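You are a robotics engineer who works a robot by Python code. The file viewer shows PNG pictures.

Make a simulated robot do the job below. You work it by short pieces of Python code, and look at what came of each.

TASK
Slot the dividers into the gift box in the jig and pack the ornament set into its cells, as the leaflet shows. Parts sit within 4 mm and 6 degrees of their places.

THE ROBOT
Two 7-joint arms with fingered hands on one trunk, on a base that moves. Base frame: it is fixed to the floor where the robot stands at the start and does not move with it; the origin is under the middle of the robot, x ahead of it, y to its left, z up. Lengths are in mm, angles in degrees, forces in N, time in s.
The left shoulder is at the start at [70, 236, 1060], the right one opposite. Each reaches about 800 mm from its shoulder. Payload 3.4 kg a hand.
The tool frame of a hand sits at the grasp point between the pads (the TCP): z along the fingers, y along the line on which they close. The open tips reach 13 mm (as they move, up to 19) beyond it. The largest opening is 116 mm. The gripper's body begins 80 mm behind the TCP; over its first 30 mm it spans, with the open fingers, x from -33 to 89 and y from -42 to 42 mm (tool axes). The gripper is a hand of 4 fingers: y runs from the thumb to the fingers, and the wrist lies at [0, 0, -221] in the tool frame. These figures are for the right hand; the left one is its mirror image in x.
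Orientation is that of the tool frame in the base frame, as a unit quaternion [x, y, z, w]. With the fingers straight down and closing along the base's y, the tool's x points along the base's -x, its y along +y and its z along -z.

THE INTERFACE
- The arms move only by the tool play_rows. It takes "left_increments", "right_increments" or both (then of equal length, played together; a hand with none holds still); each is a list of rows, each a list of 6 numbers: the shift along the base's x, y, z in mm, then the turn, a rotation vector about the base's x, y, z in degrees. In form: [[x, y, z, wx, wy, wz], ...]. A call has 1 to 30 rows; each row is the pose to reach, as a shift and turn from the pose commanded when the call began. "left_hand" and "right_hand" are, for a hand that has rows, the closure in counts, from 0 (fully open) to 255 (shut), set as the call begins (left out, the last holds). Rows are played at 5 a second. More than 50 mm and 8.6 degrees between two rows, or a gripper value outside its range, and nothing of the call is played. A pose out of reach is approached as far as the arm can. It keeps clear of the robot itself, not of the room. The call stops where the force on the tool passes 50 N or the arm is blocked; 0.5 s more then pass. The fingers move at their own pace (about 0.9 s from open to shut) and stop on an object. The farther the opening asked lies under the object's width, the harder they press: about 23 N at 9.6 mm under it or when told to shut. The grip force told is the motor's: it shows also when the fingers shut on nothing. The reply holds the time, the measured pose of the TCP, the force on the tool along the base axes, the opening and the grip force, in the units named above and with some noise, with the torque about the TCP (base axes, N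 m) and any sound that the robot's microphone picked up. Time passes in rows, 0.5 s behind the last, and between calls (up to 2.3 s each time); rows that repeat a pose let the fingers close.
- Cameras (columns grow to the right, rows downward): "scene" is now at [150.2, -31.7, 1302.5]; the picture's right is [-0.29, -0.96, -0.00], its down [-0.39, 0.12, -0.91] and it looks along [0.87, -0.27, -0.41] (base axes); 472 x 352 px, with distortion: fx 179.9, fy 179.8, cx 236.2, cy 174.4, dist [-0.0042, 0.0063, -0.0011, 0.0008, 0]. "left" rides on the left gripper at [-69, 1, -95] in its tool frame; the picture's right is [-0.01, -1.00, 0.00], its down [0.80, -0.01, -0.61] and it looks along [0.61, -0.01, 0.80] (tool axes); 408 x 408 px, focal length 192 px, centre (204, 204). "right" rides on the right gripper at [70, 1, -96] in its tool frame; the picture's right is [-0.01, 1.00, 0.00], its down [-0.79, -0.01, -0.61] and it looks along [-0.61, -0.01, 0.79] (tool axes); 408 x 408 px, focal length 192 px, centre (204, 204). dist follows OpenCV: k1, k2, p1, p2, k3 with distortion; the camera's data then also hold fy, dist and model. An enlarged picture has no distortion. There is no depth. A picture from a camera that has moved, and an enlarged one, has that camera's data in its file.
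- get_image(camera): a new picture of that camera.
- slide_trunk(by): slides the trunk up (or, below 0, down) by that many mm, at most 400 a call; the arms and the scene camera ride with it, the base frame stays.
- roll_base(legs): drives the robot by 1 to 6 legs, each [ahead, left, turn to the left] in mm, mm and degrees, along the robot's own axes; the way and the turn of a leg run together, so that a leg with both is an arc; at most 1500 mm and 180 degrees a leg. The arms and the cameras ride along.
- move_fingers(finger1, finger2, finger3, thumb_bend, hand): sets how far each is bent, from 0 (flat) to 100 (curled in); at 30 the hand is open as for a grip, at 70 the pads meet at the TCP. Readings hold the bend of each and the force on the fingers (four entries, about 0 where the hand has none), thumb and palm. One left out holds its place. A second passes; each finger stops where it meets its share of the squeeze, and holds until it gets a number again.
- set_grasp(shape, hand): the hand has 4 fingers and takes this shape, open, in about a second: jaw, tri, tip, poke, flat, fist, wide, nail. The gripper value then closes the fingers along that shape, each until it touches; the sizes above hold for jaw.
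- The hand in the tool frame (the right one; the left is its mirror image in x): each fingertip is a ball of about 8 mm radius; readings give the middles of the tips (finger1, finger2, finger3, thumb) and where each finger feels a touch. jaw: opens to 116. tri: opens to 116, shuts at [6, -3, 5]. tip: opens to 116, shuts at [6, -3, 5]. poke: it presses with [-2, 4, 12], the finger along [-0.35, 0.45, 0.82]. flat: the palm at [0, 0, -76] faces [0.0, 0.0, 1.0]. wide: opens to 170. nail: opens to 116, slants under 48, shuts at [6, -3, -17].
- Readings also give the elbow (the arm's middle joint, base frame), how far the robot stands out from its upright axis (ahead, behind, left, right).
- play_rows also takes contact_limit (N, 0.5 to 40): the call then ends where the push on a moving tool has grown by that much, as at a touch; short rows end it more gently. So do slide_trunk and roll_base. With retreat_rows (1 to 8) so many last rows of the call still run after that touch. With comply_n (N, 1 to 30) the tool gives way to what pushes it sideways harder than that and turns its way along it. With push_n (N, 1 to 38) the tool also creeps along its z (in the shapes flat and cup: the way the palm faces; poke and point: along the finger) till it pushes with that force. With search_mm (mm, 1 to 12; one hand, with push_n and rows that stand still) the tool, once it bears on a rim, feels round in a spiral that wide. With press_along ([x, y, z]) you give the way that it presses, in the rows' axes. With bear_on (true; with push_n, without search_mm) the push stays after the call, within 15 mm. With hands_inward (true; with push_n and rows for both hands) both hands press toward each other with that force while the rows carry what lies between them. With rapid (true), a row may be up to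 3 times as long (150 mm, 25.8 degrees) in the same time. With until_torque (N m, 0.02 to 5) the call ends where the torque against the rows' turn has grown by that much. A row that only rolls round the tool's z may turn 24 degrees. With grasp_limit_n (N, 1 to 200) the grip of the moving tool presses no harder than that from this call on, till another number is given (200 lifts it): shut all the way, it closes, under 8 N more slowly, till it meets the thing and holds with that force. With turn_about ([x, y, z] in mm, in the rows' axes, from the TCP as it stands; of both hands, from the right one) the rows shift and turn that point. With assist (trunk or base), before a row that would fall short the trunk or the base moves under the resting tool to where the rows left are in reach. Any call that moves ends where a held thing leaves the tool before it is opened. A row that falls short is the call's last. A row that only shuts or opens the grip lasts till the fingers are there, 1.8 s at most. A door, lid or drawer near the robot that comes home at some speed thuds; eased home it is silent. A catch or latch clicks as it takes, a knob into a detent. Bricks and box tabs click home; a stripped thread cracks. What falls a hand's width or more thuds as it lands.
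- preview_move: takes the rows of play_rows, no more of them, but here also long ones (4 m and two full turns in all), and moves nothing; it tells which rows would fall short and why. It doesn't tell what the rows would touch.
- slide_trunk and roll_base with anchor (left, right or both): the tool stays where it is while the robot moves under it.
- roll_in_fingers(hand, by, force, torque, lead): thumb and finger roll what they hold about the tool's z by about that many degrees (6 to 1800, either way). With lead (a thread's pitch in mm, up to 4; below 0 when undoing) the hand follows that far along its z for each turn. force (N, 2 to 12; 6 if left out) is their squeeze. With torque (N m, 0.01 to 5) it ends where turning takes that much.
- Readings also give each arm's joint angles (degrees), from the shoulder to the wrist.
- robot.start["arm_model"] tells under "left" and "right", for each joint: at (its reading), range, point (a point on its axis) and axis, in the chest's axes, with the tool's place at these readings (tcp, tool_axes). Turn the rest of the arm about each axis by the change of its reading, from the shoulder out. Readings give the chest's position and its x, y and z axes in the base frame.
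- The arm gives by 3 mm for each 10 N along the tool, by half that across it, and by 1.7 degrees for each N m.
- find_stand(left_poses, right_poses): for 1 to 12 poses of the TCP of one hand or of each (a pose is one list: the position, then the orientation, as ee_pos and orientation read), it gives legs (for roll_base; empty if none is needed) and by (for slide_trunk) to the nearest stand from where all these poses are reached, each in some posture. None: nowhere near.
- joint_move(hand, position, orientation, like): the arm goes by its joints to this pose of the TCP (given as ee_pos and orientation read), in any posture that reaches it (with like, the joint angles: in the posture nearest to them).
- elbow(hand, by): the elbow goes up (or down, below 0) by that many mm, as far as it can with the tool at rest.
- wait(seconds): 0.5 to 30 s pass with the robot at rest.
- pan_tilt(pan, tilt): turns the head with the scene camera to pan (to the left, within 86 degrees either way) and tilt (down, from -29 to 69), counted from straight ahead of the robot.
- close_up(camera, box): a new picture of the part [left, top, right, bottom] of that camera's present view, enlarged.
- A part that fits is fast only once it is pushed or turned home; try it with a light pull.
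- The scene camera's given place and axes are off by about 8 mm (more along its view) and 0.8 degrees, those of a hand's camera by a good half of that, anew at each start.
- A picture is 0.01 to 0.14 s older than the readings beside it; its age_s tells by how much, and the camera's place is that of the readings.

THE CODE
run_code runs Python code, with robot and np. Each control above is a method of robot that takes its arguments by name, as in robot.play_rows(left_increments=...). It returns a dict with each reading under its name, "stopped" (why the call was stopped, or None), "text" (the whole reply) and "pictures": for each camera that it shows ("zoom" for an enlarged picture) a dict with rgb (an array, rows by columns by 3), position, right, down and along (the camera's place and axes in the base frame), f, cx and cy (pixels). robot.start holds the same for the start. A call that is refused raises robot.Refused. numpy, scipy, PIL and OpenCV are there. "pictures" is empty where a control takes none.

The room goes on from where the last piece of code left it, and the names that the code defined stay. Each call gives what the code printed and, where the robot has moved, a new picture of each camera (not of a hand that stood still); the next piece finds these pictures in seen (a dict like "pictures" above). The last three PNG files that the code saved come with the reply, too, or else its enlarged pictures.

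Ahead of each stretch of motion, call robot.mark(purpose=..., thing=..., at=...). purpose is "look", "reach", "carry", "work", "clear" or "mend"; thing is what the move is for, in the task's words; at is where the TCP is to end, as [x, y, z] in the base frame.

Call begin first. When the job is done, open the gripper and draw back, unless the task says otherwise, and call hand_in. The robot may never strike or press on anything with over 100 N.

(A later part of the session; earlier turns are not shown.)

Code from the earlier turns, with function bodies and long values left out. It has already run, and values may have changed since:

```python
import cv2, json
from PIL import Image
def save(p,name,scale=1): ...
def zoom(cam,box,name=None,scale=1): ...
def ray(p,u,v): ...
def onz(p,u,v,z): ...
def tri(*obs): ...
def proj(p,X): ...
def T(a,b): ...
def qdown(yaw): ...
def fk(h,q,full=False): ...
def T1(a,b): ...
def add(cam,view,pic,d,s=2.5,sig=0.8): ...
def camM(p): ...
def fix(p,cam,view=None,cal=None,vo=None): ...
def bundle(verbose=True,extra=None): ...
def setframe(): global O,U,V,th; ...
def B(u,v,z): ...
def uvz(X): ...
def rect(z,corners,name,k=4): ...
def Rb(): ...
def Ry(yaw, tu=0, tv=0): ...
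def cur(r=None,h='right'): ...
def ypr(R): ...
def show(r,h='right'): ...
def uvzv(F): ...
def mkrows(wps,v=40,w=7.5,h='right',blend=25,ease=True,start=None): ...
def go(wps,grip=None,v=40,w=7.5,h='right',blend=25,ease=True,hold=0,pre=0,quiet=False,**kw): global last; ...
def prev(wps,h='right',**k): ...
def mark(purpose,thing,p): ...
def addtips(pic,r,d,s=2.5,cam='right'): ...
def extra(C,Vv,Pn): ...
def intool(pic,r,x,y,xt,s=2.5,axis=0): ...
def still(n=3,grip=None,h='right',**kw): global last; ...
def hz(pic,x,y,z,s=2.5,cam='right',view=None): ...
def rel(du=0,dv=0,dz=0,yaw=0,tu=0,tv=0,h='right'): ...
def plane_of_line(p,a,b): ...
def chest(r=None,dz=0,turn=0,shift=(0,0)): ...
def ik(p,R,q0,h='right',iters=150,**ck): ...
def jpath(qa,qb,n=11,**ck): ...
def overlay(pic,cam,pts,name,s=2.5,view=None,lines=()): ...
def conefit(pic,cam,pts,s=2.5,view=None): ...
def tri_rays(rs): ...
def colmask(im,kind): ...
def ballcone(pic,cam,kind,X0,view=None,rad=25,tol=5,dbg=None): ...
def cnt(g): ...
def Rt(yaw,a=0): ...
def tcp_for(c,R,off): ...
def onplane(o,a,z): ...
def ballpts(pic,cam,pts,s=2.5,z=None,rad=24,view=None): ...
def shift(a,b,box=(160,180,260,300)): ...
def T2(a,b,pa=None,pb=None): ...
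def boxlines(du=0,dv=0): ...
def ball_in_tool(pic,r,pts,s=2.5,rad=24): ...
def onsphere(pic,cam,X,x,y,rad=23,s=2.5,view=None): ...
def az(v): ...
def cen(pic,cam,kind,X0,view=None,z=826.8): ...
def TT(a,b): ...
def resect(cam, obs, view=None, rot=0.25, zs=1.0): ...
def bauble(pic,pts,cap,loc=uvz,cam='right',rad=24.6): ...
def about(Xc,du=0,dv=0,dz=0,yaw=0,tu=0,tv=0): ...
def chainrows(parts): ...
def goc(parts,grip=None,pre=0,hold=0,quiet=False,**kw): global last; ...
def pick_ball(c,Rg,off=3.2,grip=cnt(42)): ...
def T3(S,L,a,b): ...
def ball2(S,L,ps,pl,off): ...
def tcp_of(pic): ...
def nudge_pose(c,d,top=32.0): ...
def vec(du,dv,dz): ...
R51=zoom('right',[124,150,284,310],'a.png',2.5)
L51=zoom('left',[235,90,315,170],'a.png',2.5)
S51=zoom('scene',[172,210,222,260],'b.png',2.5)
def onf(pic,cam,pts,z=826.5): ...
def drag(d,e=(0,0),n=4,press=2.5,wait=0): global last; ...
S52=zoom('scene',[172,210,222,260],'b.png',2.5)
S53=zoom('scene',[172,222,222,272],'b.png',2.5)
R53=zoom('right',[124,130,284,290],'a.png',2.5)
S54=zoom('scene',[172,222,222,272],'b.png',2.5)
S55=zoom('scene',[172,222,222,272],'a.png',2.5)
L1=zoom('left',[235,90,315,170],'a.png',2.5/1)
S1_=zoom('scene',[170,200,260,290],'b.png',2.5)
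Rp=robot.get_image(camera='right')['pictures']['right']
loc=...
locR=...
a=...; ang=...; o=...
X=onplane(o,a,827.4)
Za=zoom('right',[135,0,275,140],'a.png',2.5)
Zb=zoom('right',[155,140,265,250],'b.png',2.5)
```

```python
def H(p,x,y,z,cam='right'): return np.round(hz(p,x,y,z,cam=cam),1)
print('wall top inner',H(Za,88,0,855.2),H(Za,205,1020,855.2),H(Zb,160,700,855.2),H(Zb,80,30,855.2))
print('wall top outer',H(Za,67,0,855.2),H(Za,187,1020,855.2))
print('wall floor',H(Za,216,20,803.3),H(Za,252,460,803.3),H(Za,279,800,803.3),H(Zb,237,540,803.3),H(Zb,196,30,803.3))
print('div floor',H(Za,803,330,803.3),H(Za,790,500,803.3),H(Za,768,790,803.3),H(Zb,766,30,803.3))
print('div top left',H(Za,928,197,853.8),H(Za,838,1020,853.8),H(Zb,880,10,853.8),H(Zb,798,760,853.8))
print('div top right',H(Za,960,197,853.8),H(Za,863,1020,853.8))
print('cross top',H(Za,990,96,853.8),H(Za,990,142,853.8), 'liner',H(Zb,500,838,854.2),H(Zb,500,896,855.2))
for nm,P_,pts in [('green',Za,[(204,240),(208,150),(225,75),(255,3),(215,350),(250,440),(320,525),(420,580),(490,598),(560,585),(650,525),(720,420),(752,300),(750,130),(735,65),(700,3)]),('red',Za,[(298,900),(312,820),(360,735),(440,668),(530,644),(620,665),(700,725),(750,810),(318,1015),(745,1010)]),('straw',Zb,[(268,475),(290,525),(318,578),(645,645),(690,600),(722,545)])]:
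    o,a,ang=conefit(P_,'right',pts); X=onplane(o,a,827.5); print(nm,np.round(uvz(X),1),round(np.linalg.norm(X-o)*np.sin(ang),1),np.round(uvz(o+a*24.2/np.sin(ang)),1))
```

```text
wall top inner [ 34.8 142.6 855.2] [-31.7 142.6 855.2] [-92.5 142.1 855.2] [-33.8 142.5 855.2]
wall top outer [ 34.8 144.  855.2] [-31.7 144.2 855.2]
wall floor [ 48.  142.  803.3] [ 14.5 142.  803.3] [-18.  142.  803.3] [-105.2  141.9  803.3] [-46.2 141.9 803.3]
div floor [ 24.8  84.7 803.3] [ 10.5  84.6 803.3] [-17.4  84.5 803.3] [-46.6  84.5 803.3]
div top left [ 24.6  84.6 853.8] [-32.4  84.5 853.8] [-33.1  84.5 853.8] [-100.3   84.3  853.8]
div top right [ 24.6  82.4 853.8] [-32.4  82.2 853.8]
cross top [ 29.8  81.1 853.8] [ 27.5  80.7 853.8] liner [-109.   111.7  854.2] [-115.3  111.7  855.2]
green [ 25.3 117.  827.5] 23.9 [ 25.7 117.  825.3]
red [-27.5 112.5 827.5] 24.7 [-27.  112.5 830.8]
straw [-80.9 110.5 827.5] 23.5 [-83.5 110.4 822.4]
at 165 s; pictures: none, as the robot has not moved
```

```python
pics={k:v for k,v in globals().items() if isinstance(v,dict) and 'rgb' in v and 'position' in v}
for k,v in pics.items(): print(k,np.round(uvz(np.array(v['position']))),round(v['f']),v['rgb'].shape)
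locL=resect('left',[(L1,535,603,(29.3,80.7,853.8)),(L1,893,790,(29.3,-13.7,853.8)),(L1,803,225,(None,80.7,853.8)),(L1,345,897,(None,80.7,853.8)),(L1,558,45,(113.2,141.5,855.2)),(L1,1000,660,(None,-13.7,853.8)),(L1,780,930,(None,-13.7,853.8))])
for nm,pts,rad in [('green',[(385,390),(425,397),(465,435),(484,490),(478,545),(440,600),(400,627),(340,632),(295,615),(265,570)],24),('red',[(225,627),(280,632),(330,665),(357,725),(350,780),(320,822),(275,850),(170,830),(137,775)],24.6),('gold',[(540,127),(590,128),(640,160),(670,220),(672,280),(640,345),(590,385),(525,398),(460,378),(420,320)],24.6)]:
    o,a,ang=conefit(L1,'left',pts); X=onplane(o,a,827.5); print(nm,np.round(locL(X),1),round(np.linalg.norm(X-o)*np.sin(ang),1))
```

```text
z_leaf [-780.   47. 1302.] 1011 (351, 472, 3)
z2 [-780.   47. 1302.] 530 (351, 472, 3)
z [-309.   90. 1265.] 1658 (351, 472, 3)
zs0 [-780.   47. 1302.] 530 (351, 472, 3)
zr0 [-623. -294. 1242.] 436 (408, 408, 3)
sc [-780.   47. 1302.] 180 (352, 472, 3)
pl [-370.  141. 1229.] 192 (408, 408, 3)
pr [-623. -294. 1242.] 192 (408, 408, 3)
zs1 [-780.   47. 1302.] 1212 (351, 472, 3)
zr1 [-623. -294. 1242.] 1122 (408, 408, 3)
zb [-370.  141. 1229.] 561 (408, 408, 3)
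zl_above [-310.   90. 1266.] 1857 (351, 472, 3)
zl_above_r [ -57. -156. 1242.] 1309 (408, 408, 3)
S_rack [-310.   90. 1266.] 892 (351, 472, 3)
R_rack [ -57. -156. 1242.] 604 (408, 408, 3)
L_rack [  85.  327. 1229.] 524 (408, 408, 3)
S_box [-310.   90. 1266.] 524 (351, 472, 3)
R_box [ -57. -156. 1242.] 393 (408, 408, 3)
L_box [  85.  327. 1229.] 414 (408, 408, 3)
zl [-310.   90. 1266.] 2531 (351, 472, 3)
S_tray [-310.   90. 1266.] 700 (351, 472, 3)
R_tray [ -57. -156. 1242.] 414 (408, 408, 3)
R_tray2 [ -57. -156. 1242.] 604 (408, 408, 3)
R2 [186. -59. 998.] 192 (408, 408, 3)
R2z [186. -59. 998.] 414 (408, 408, 3)
S2 [-309.   90. 1265.] 902 (351, 472, 3)
pic [186. -59. 998.] 192 (408, 408, 3)
R3 [191. -62. 944.] 192 (408, 408, 3)
R3z [191. -62. 944.] 414 (408, 408, 3)
R4 [  98.   80. 1003.] 192 (408, 408, 3)
S4 [-309.   90. 1266.] 434 (351, 472, 3)
R4a [  98.   80. 1003.] 1122 (408, 408, 3)
R4b [  98.   80. 1003.] 1122 (408, 408, 3)
S4a [-309.   90. 1266.] 1571 (351, 472, 3)
R5 [100.  83. 942.] 192 (408, 408, 3)
S5 [-309.   90. 1265.] 524 (351, 472, 3)
R6 [228. -63. 941.] 192 (408, 408, 3)
S6 [-308.   90. 1265.] 434 (351, 472, 3)
R7 [  99.  -13. 1000.] 192 (408, 408, 3)
R7a [  99.  -13. 1000.] 1122 (408, 408, 3)
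R7b [  99.  -13. 1000.] 1122 (408, 408, 3)
S7 [-309.   90. 1266.] 700 (351, 472, 3)
R8 [101. -10. 940.] 192 (408, 408, 3)
S8 [-309.   90. 1266.] 700 (351, 472, 3)
R9 [ 171.  -13. 1042.] 214 (408, 408, 3)
R10 [263.  14. 925.] 192 (408, 408, 3)
S10 [-308.   90. 1265.] 788 (351, 472, 3)
Rp [ -3. 114. 985.] 192 (408, 408, 3)
R11 [ 21. -80. 985.] 192 (408, 408, 3)
R11b [ 21. -80. 985.] 1122 (408, 408, 3)
S11 [-310.   89. 1266.] 630 (351, 472, 3)
S11b [-310.   89. 1266.] 2105 (351, 472, 3)
R12 [ 23. -79. 924.] 192 (408, 408, 3)
S12 [-310.   89. 1266.] 700 (351, 472, 3)
R13 [154. -13. 945.] 192 (408, 408, 3)
S13 [-309.   90. 1266.] 434 (351, 472, 3)
R14 [ 29. -45. 999.] 192 (408, 408, 3)
S14 [-309.   90. 1266.] 941 (351, 472, 3)
R14a [ 29. -45. 999.] 982 (408, 408, 3)
R14b [ 29. -45. 999.] 1309 (408, 408, 3)
S15 [-309.   90. 1265.] 941 (351, 472, 3)
R15 [ 34. -45. 941.] 192 (408, 408, 3)
R16 [  29. -402.  972.] 192 (408, 408, 3)
R16z [  29. -402.  972.] 491 (408, 408, 3)
R16r [  29. -402.  972.] 924 (408, 408, 3)
R17z [  32. -404.  942.] 491 (408, 408, 3)
R18z [  33. -404.  950.] 491 (408, 408, 3)
R19z [   3. -404.  953.] 491 (408, 408, 3)
R20 [   3. -406.  937.] 491 (408, 408, 3)
R21 [   3. -407.  958.] 491 (408, 408, 3)
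R22 [   3. -407.  958.] 491 (408, 408, 3)
R23 [ -34. -211. 1002.] 491 (408, 408, 3)
R23f [ -31. -210. 1003.] 192 (408, 408, 3)
S23 [-310.   89. 1395.] 785 (351, 472, 3)
S24 [-310.   89. 1395.] 1144 (351, 472, 3)
R25z [  76. -489.  959.] 491 (408, 408, 3)
R26 [  78. -489.  926.] 491 (408, 408, 3)
R27 [  77. -488.  949.] 491 (408, 408, 3)
R28 [-83.  43. 969.] 491 (408, 408, 3)
R28f [-83.  43. 969.] 192 (408, 408, 3)
S28 [-309.   90. 1395.] 785 (351, 472, 3)
R29 [-82.  44. 964.] 491 (408, 408, 3)
R30 [-82.  44. 965.] 491 (408, 408, 3)
z0 [-309.   90. 1395.] 1801 (351, 472, 3)
R31 [-136. -419.  965.] 491 (408, 408, 3)
S31 [-310.   88. 1396.] 661 (351, 472, 3)
S32 [-310.   88. 1396.] 1568 (351, 472, 3)
L32 [  86.  326. 1359.] 982 (408, 408, 3)
R32 [-134. -422.  926.] 491 (408, 408, 3)
R33 [-134. -422.  926.] 491 (408, 408, 3)
R34 [-29.  43. 969.] 192 (408, 408, 3)
R34z [-29.  43. 969.] 491 (408, 408, 3)
R35z [-28.  45. 940.] 393 (408, 408, 3)
R36z [-28.  45. 939.] 393 (408, 408, 3)
R37z [-29.  36. 933.] 393 (408, 408, 3)
R38z [-18.  48. 942.] 393 (408, 408, 3)
R39z [-18.  48. 941.] 393 (408, 408, 3)
R40 [   5. -491.  961.] 491 (408, 408, 3)
S40 [-310.   88. 1395.] 1141 (351, 472, 3)
R41 [   5. -489.  925.] 491 (408, 408, 3)
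R42z [ 26.  41. 971.] 327 (408, 408, 3)
R43z [ 24.  42. 939.] 393 (408, 408, 3)
R44z [ 24.  43. 940.] 393 (408, 408, 3)
R45 [  54. -263.  964.] 491 (408, 408, 3)
S45 [-310.   89. 1396.] 739 (351, 472, 3)
L45 [  85.  326. 1360.] 982 (408, 408, 3)
R46 [  60. -261.  928.] 491 (408, 408, 3)
R47 [135. 108. 980.] 192 (408, 408, 3)
R47z [135. 108. 980.] 491 (408, 408, 3)
R48z [137. 108. 976.] 491 (408, 408, 3)
R49z [137. 108. 976.] 491 (408, 408, 3)
R49b [137. 108. 976.] 924 (408, 408, 3)
R50 [ 99. 120. 972.] 491 (408, 408, 3)
R50f [ 99. 120. 972.] 192 (408, 408, 3)
R51 [104. 110. 970.] 491 (408, 408, 3)
R51f [104. 110. 970.] 192 (408, 408, 3)
L51 [  86.  327. 1359.] 982 (408, 408, 3)
S51 [-309.   90. 1394.] 1255 (351, 472, 3)
S52 [-309.   90. 1394.] 1255 (351, 472, 3)
S53 [-309.   90. 1394.] 1255 (351, 472, 3)
R53 [ 49. 112. 977.] 491 (408, 408, 3)
S54 [-309.   90. 1394.] 1255 (351, 472, 3)
S55 [-309.   90. 1394.] 1255 (351, 472, 3)
L1 [  85.  327. 1360.] 982 (408, 408, 3)
S1_ [-309.   91. 1394.] 698 (351, 472, 3)
Za [ -3. 114. 985.] 561 (408, 408, 3)
Zb [ -3. 114. 985.] 714 (408, 408, 3)
Zc [  85.  327. 1360.] 1309 (408, 408, 3)
P_ [ -3. 114. 985.] 714 (408, 408, 3)
box offset [-0.62, 1.21, -0.64, 0.05, 0.01, 0.33] rms 1.08
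green [ 26.4 113.9 828. ] 23.9
red [-26.7 109.8 828. ] 24.6
gold [ 81.3 110.3 828.1] 24.6
at 165 s; pictures: none, as the robot has not moved
```

```python
ims=[np.asarray(p['rgb']).astype(np.uint8) for p in (S51,S52,S53,S54,S55)]
W=np.vstack([np.hstack(ims[:3]),np.hstack(ims[3:]+[np.zeros_like(ims[0])])]); Image.fromarray(W).save('a.png')
save(R53,'b.png',2.5); save(R51,'c.png',2.5)
```

```text
at 165 s; pictures: a.png, b.png, c.png
```

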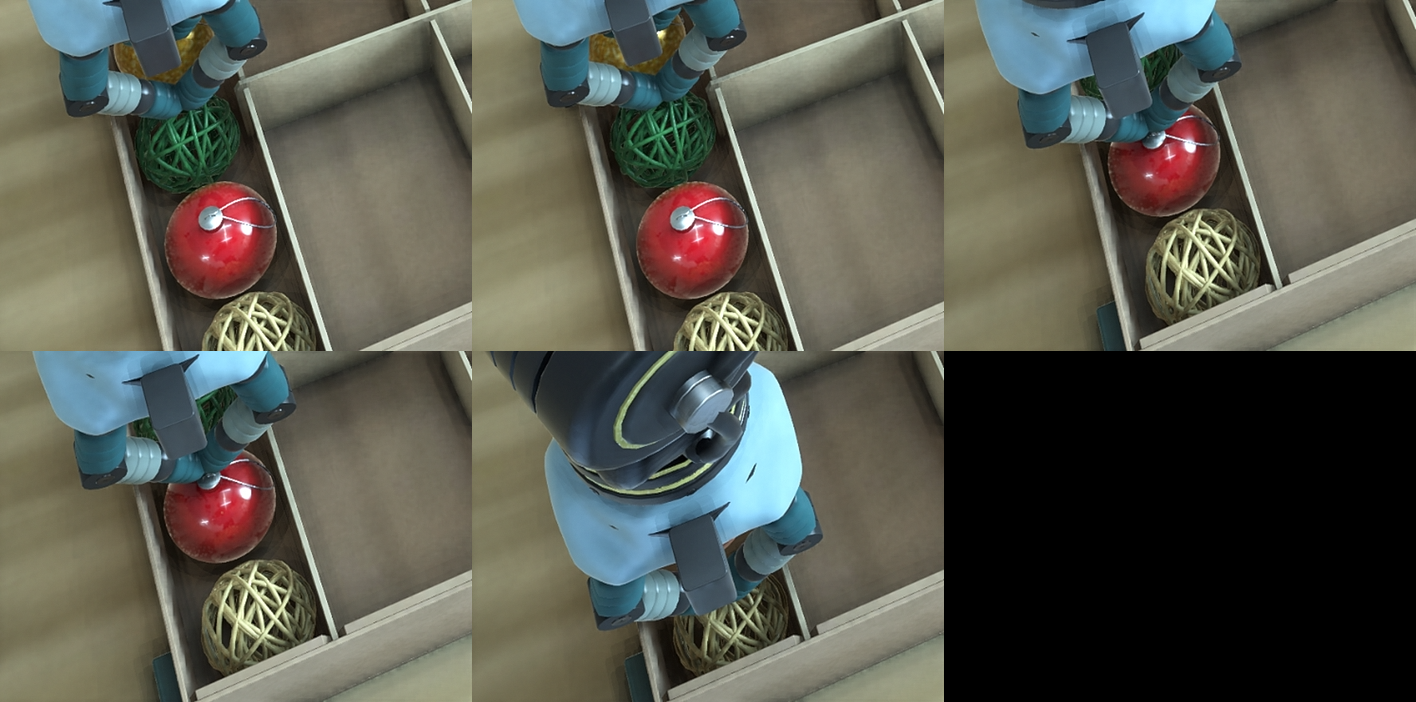

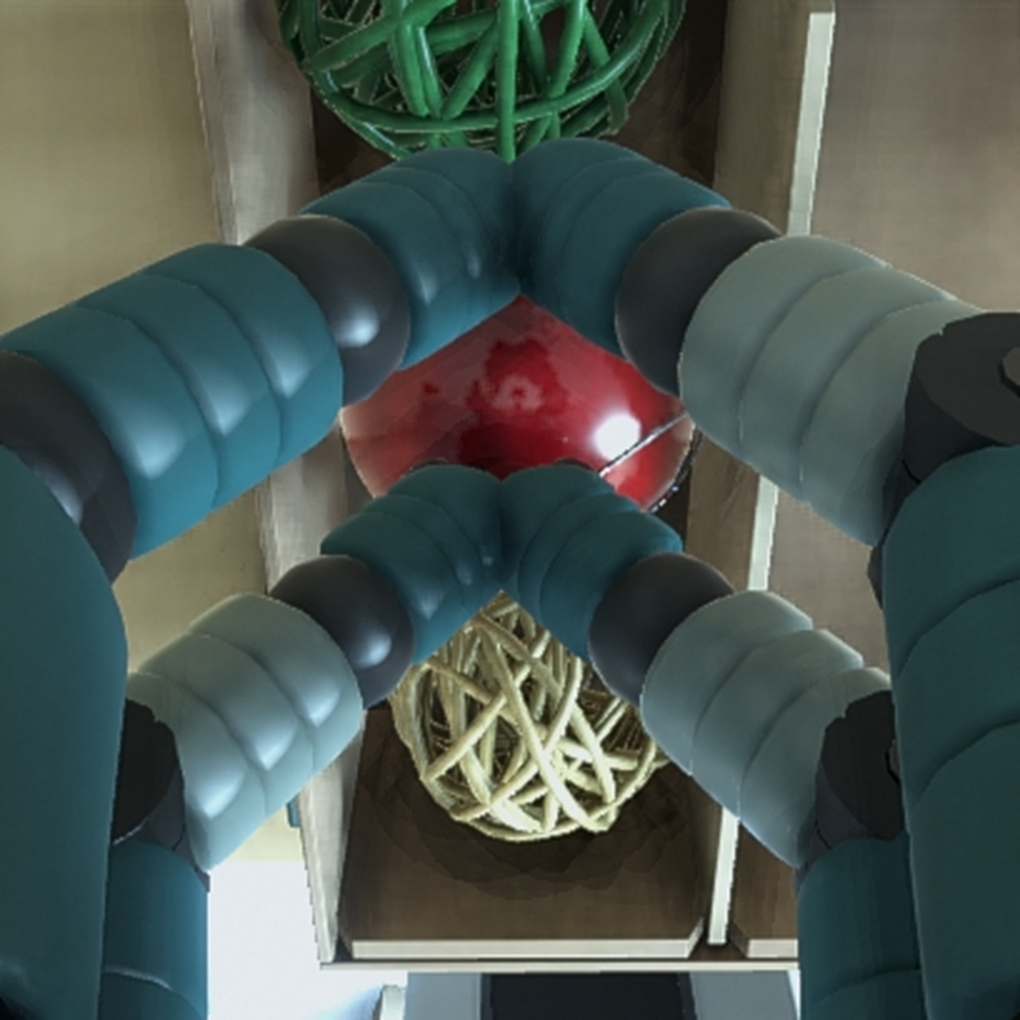

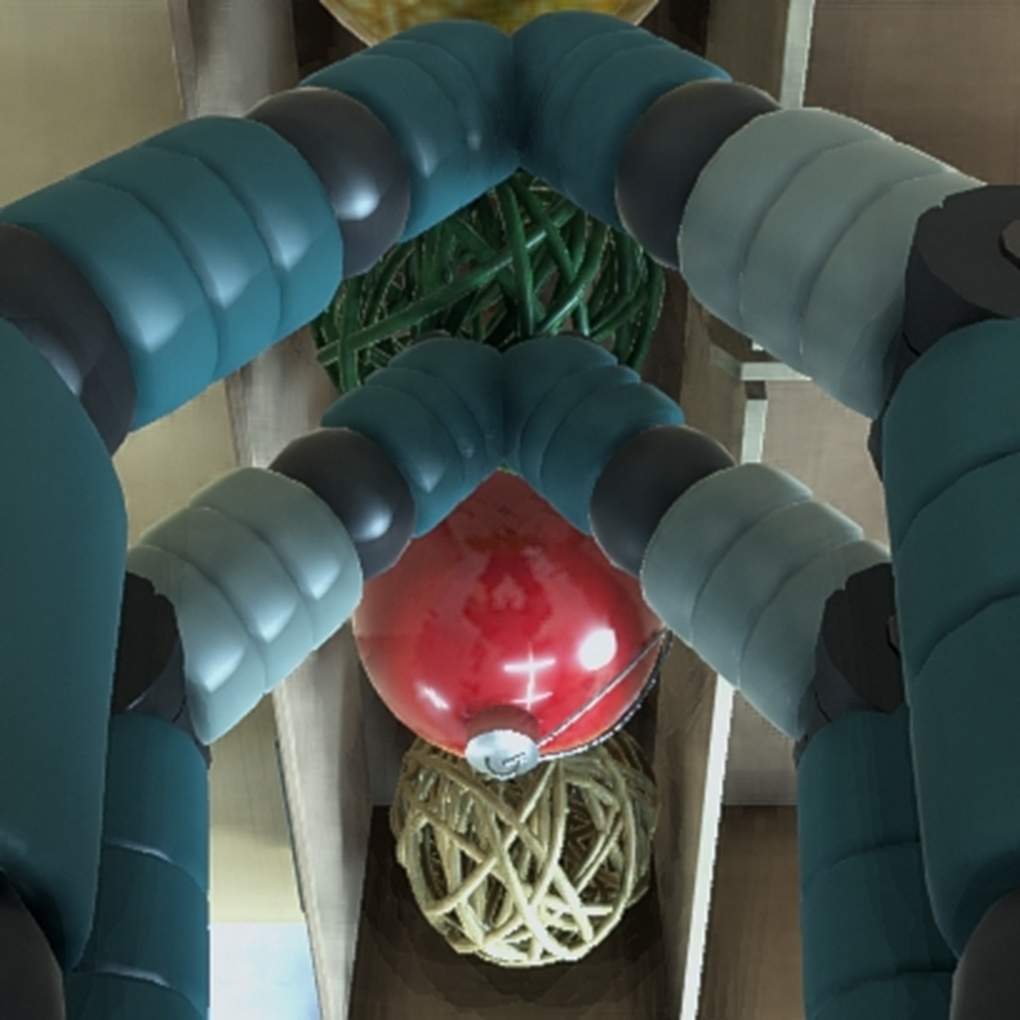

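```python
def warp(src,dst):
    yy,xx=np.mgrid[:dst['rgb'].shape[0],:dst['rgb'].shape[1]]
    D=((xx+.5-dst['cx'])/dst['f'])[...,None]*np.array(dst['right'])+((yy+.5-dst['cy'])/dst['f'])[...,None]*np.array(dst['down'])+np.array(dst['along'])
    q=proj(src,np.array(src['position'])+D*500)-0.5
    return cv2.remap(np.asarray(src['rgb']).astype(np.uint8),q[...,0].astype(np.float32),q[...,1].astype(np.float32),cv2.INTER_CUBIC)
c=proj(seen['scene'],B(-80,110,830)); print(c)
S56=zoom('scene',[int(c[0]-34),int(c[1]-34),int(c[0]+34),int(c[1]+17)])
A=np.asarray(S54['rgb']).astype(np.uint8)[180:350,170:350]; Bw=warp(S56,S54)[180:350,170:350]; C=np.asarray(S55['rgb']).astype(np.uint8)[180:350,170:350]
Image.fromarray(np.hstack([A,C,Bw])).resize((540*3,170*3),Image.LANCZOS).save('a.png')
```

```text
[200.1 254.5]
at 165 s; pictures: a.png
```

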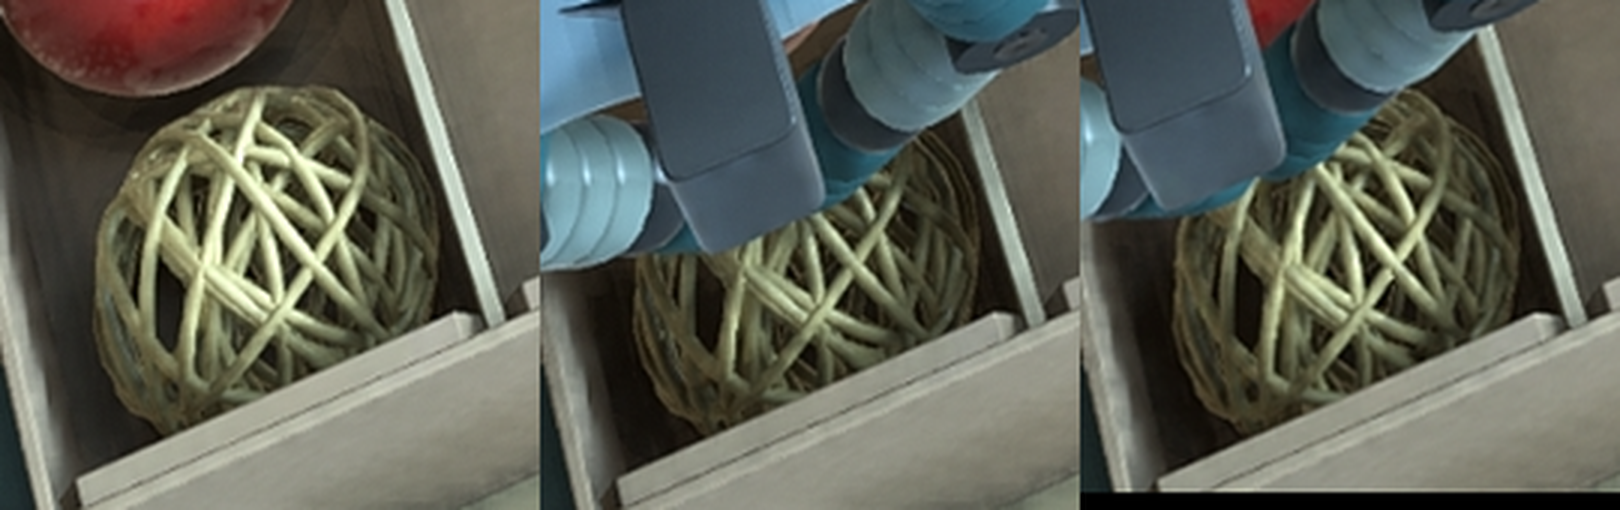

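```python
A=np.asarray(L51['rgb']).astype(np.uint8); Bw=warp(L1,L51)
Image.fromarray(np.hstack([A,Bw])).resize((816*2,408*2),Image.LANCZOS).save('a.png')
A=np.asarray(S51['rgb']).astype(np.uint8)[80:220,110:270]; Bw=np.asarray(S52['rgb']).astype(np.uint8)[80:220,110:270]
Image.fromarray(np.hstack([A,Bw])).resize((320*5,140*5),Image.LANCZOS).save('b.png')
```

```text
at 165 s; pictures: a.png, b.png
```

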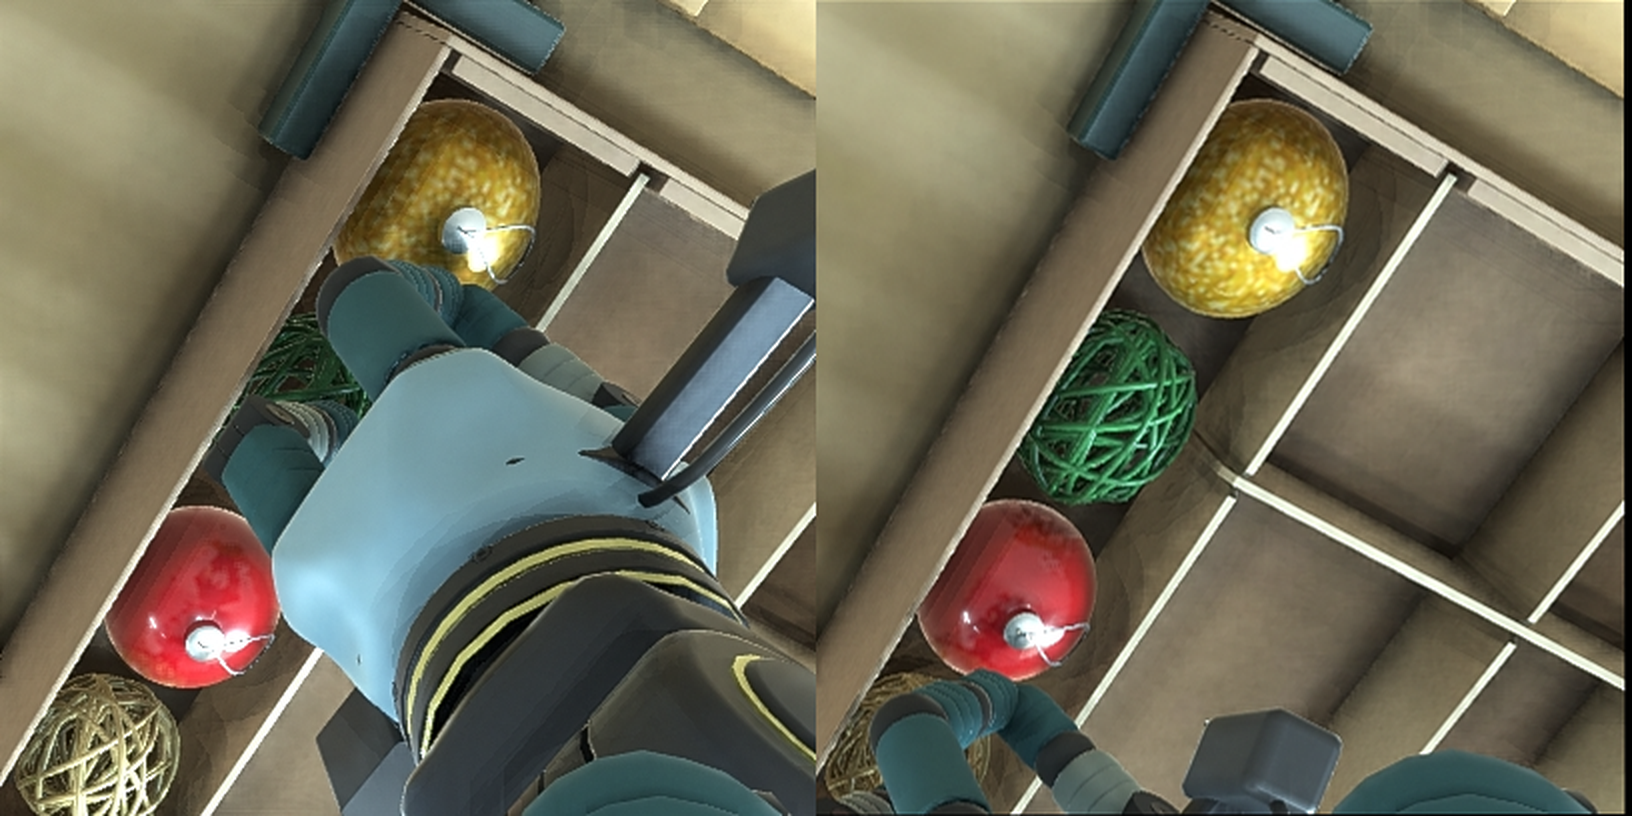

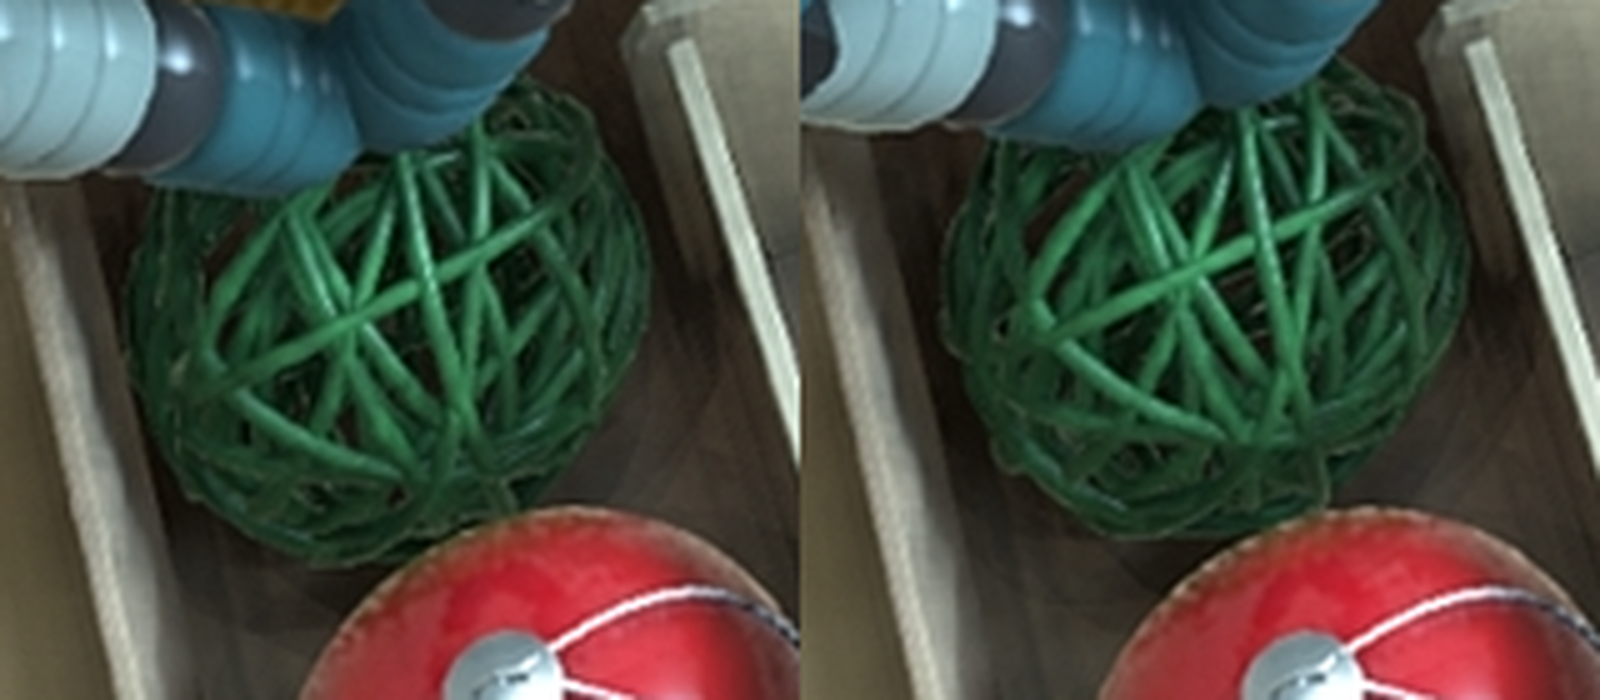

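```python
def crop(p,box,name,s):
    im=Image.fromarray(np.asarray(p['rgb']).astype(np.uint8)).crop(box); im.resize((im.width*s,im.height*s),Image.LANCZOS).save(name)
crop(R53,(100,220,330,408),'a.png',5)
crop(S54,(140,160,380,351),'b.png',5)
crop(L51,(0,240,170,408),'c.png',6)
```

```text
at 165 s; pictures: a.png, b.png, c.png
```

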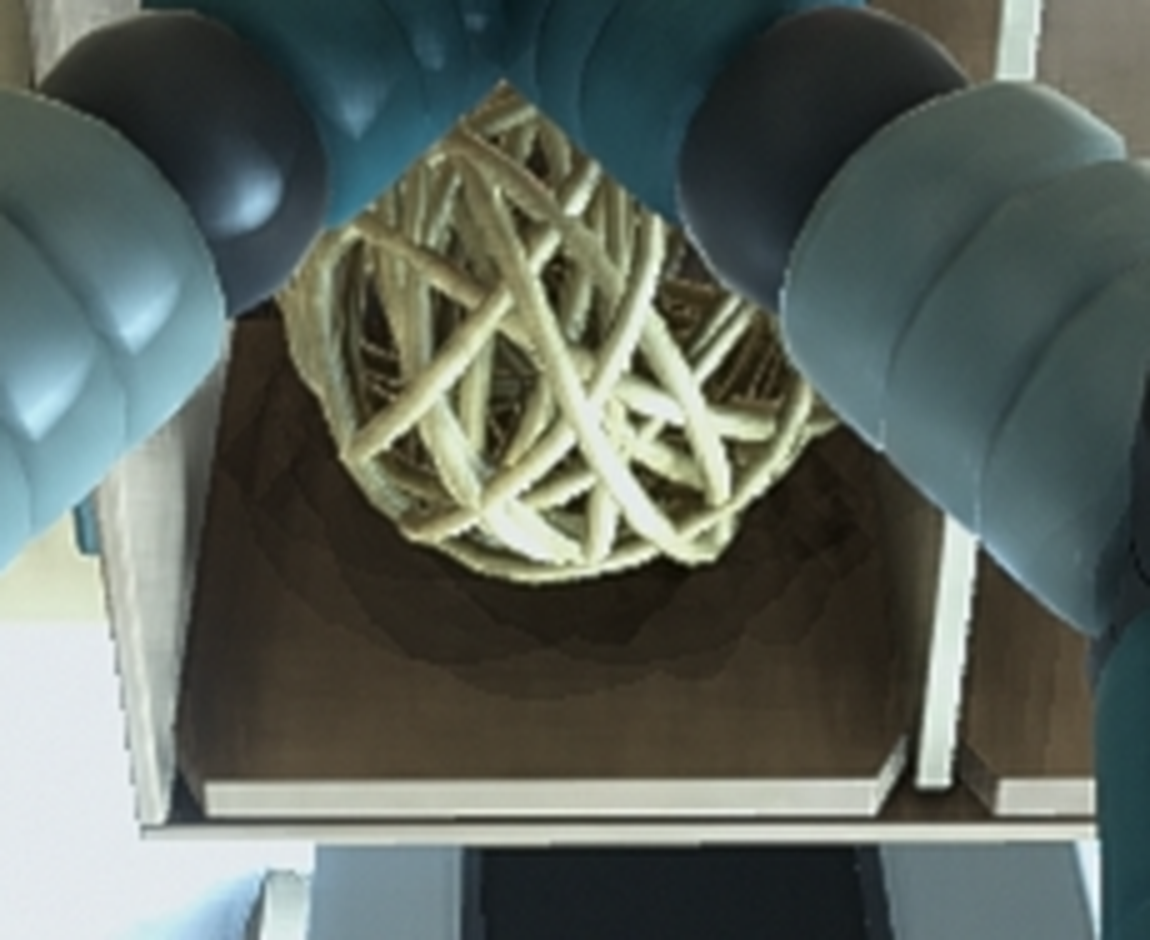

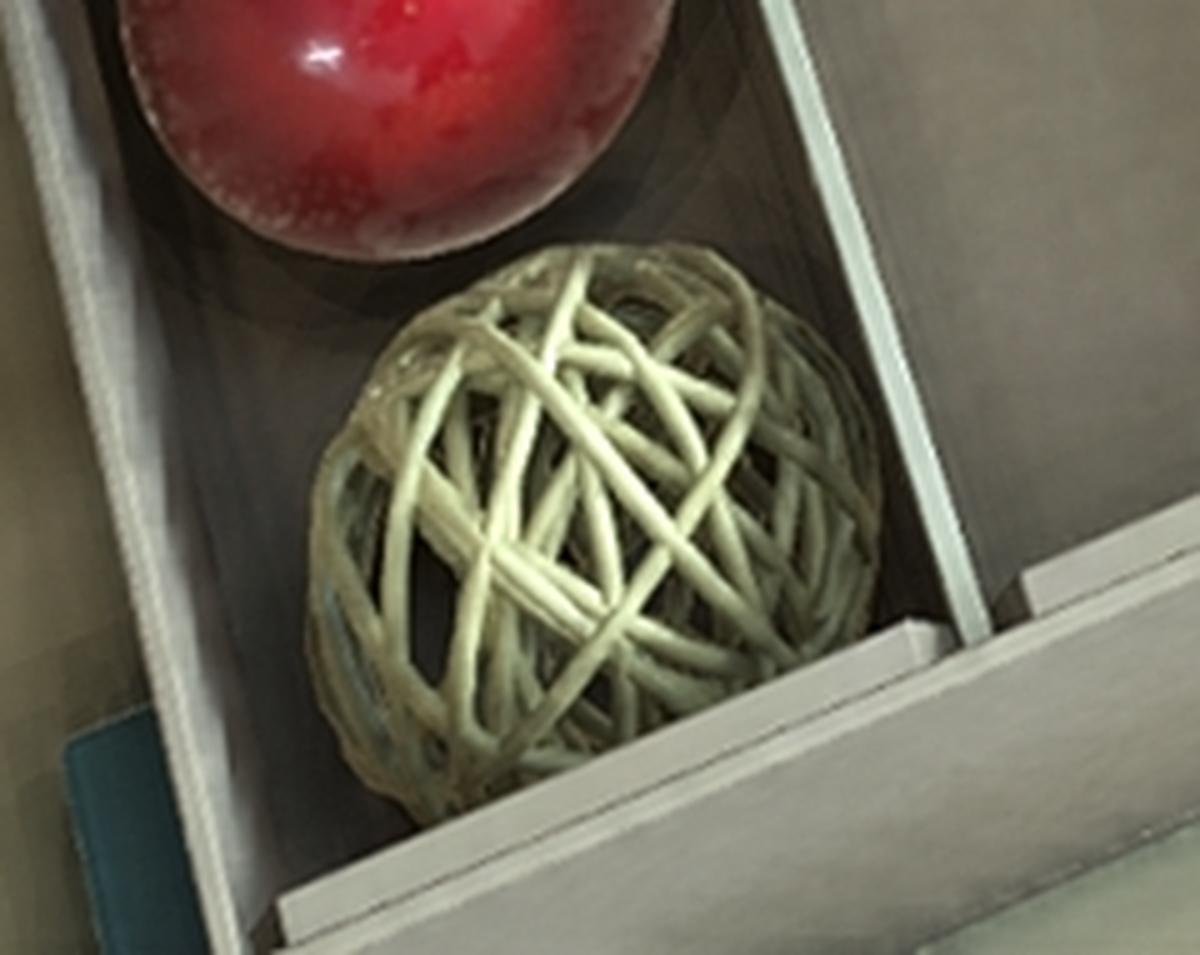

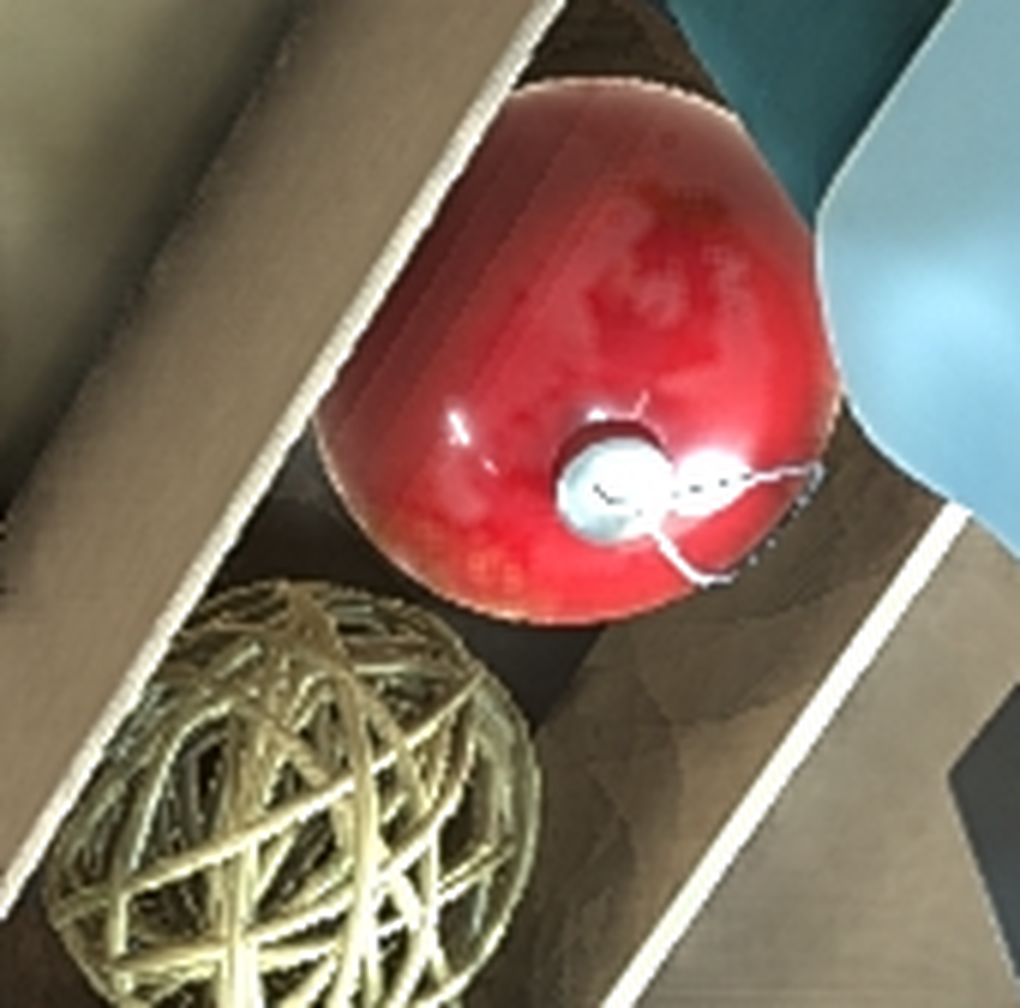

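```python
cv=lambda x,y,x0,y0,s:((x/s+x0)*2.5,(y/s+y0)*2.5)
c1=lambda x,y:cv(x,y,140,160,5)
print('S54 wall top in',H(S54,*c1(243,945),855.2,'scene'),H(S54,*c1(20,10),855.2,'scene'),'div mid',H(S54,*c1(972,630),853.8,'scene'),H(S54,*c1(778,10),853.8,'scene'),'liner',H(S54,*c1(280,897),854.2,'scene'),H(S54,*c1(905,617),854.2,'scene'),'outer',H(S54,*c1(700,800),855.2,'scene'))
o,a,ang=conefit(S54,'scene',[c1(*p) for p in [(305,630),(312,500),(350,410),(420,315),(550,247),(680,243),(780,300),(850,380),(882,480),(875,590),(345,765),(410,820)]])
for z in (826.8,827.5): X=onplane(o,a,z); print(np.round(uvz(X),1),round(np.linalg.norm(X-o)*np.sin(ang),1))
print('R51 wall top in',H(R51,333,1010,855.2),H(R51,195,100,855.2),'div',H(R51,688,1010,853.8),H(R51,795,60,853.8),'floor edge',H(R51,380,806,803.3),H(R51,760,806,803.3))
o,a,ang=conefit(R51,'right',[(390,820),(396,775),(412,742),(400,865),(428,915),(470,955),(520,967),(575,958),(620,915),(650,865),(657,810),(650,765),(625,732)])
for z in (826.8,827.5): X=onplane(o,a,z); print(np.round(uvz(X),1),round(np.linalg.norm(X-o)*np.sin(ang),1))
```

```text
S54 wall top in [-112.7  140.3  855.2] [-33.  140.9 855.2] div mid [-112.5   81.4  853.8] [-58.   81.4 853.8] liner [-110.1  137.   854.2] [-109.6   86.1  854.2] outer [-116.6  104.9  855.2]
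[-84.4 108.6 826.8] 24.3
[-84.6 108.6 827.5] 24.3
R51 wall top in [-93.2 141.7 855.2] [ 63.2 142.3 855.2] div [-95.5  82.9 853.8] [ 66.4  82.9 853.8] floor edge [-108.   139.9  803.3] [-108.    61.2  803.3]
[-81.1 110.  826.8] 23.8
[-80.2 110.  827.5] 23.7
at 165 s; pictures: none, as the robot has not moved
```

```python
p0,R0=cur()
mark('mend','straw ball, left column',(-63.5,115,865.5))
go([((-63.3,121,871),None),((-63.3,121,866.5),None)],v=10,blend=3,quiet=True)
still(4,push_n=1.8,press_along=[0,0,-1])
c=proj(seen['scene'],B(-80,110,830)); SB=[166,220,234,271]
Sa=zoom('scene',SB); Ra=zoom('right',[150,170,270,290])
save(Sa,'a.png',2.5); save(Ra,'b.png',2.5)
```

```text
t 166.6 uvz [-62.5 119.4 866. ] yaw,tu,tv [-180.     0.    -6.3] F [-1.1  0.7  1.6] M [31. -4. 40.] gap 0.0 grip 9.6 stop: None
   tips [[18.6, 6.7, 4.8], [-18.9, 4.0, 4.2], [-19.0, -7.0, 4.4], [18.3, -5.2, 3.6]] ff [0.0, 0.0, 0.0, 0.1, 0.0, 0.0] q [92.0, 46.0, -114.0, 131.0, -110.0, 74.0, 23.0] elb [ -11.7 -157.6 1184.9]
    ["right joints allow a turn about the tool's z of: [160.0, -200.0]", 'right_mean force: [0.4, 0.06, 1.04]']
at 167 s; pictures: scene, right, a.png, b.png
```

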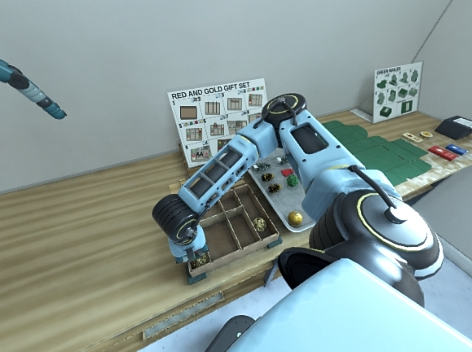

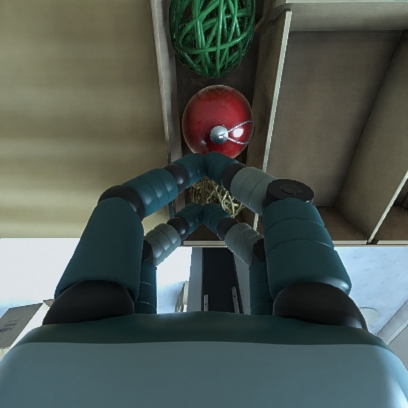

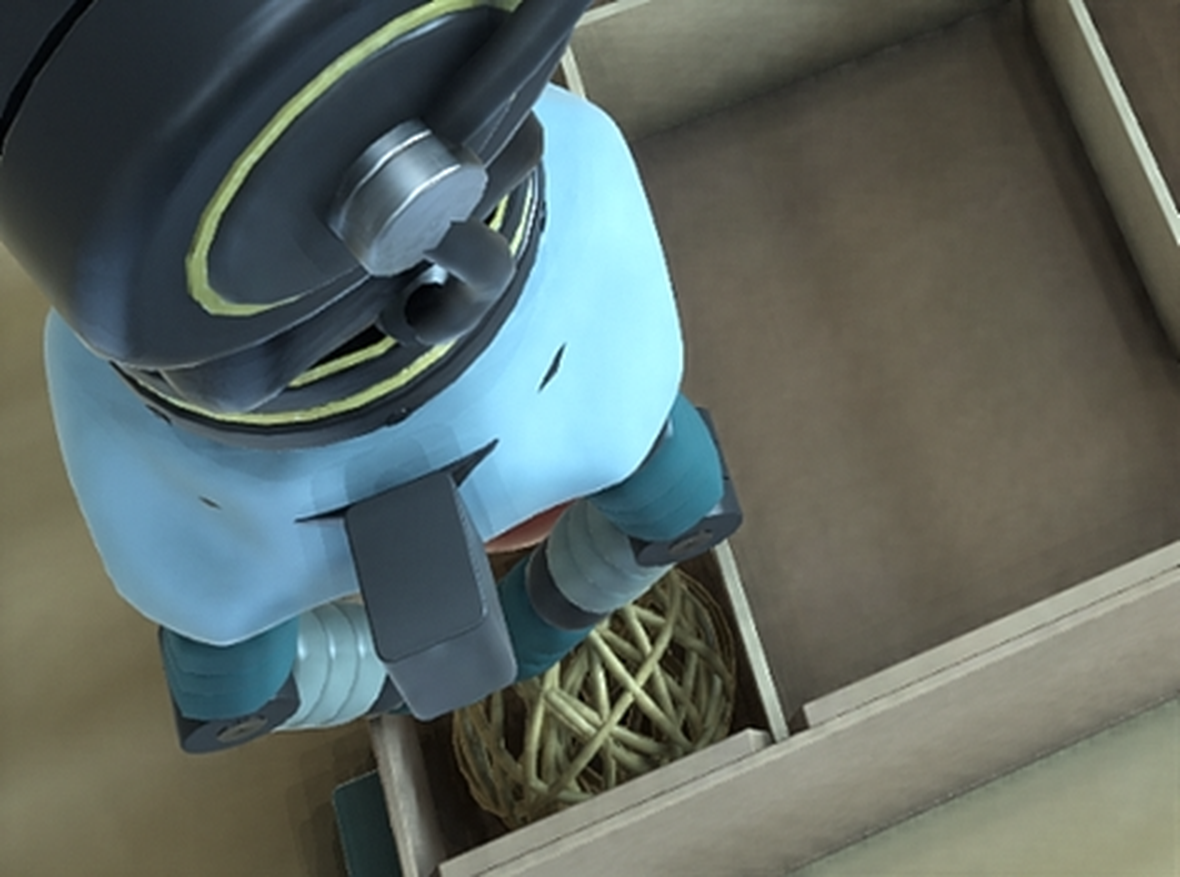

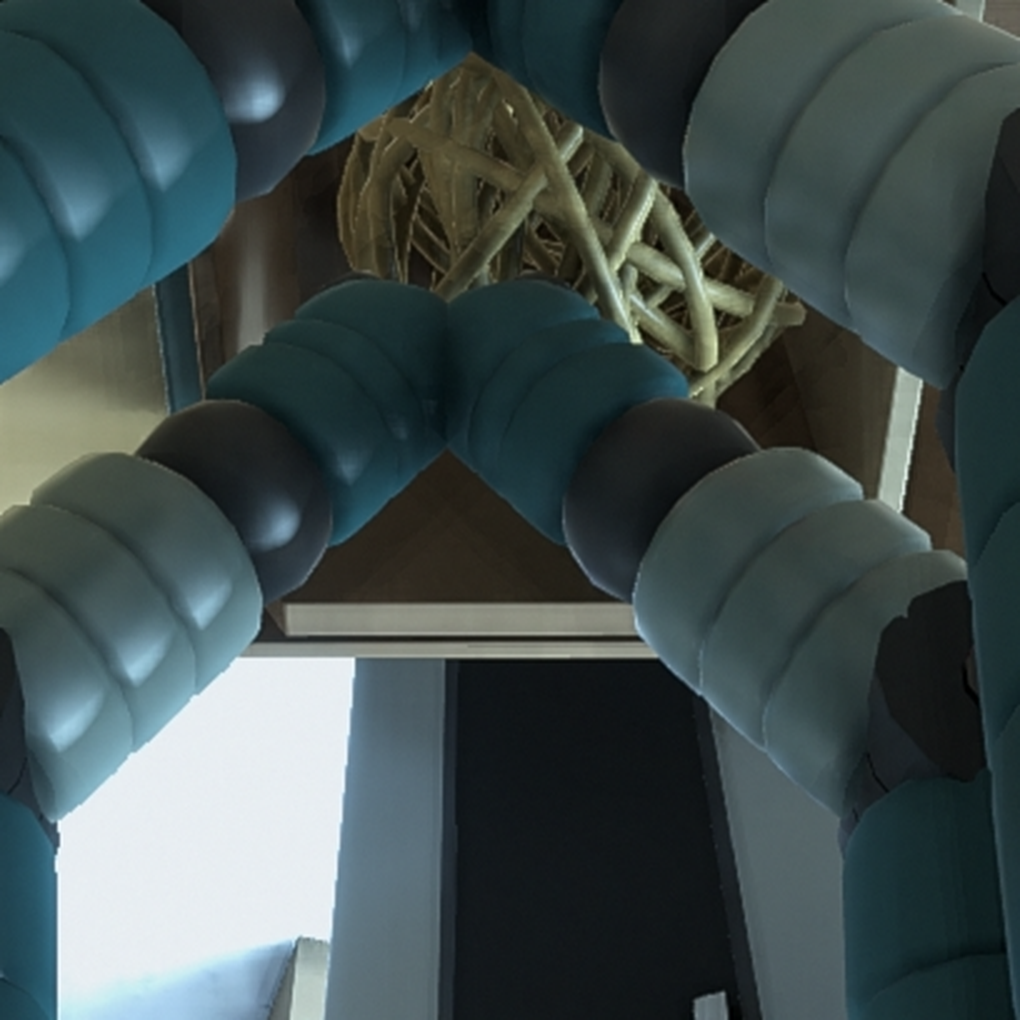

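```python
drag((0,-7.0),n=5,press=1.8)
Sb=zoom('scene',SB); Rb_=zoom('right',[150,170,270,290])
def pair(ps,box,name,s):
    W=np.hstack([warp(p,ps[0])[box[1]:box[3],box[0]:box[2]] for p in ps]); Image.fromarray(W).resize((W.shape[1]*s,W.shape[0]*s),Image.LANCZOS).save(name)
pair([Sa,Sb],(150,200,330,351),'a.png',4); save(Rb_,'b.png',2.5)
```

```text
t 168.1 uvz [-64.3 113.2 864.7] yaw,tu,tv [-180.     0.1   -6.2] F [ 0.1 -0.1  1. ] M [ 0. 51.  0.] gap 0.0 grip 9.9 stop: None
   tips [[18.6, 6.7, 4.8], [-18.9, 4.0, 4.2], [-19.0, -7.0, 4.4], [18.3, -5.2, 3.6]] ff [0.0, 0.1, 0.0, 0.0, 0.1, 0.0] q [92.0, 48.0, -114.0, 132.0, -111.0, 74.0, 22.0] elb [ -14.3 -166.1 1188.2]
    ["right joints allow a turn about the tool's z of: [160.0, -200.0]"]
at 168 s; pictures: scene, right, a.png, b.png
```

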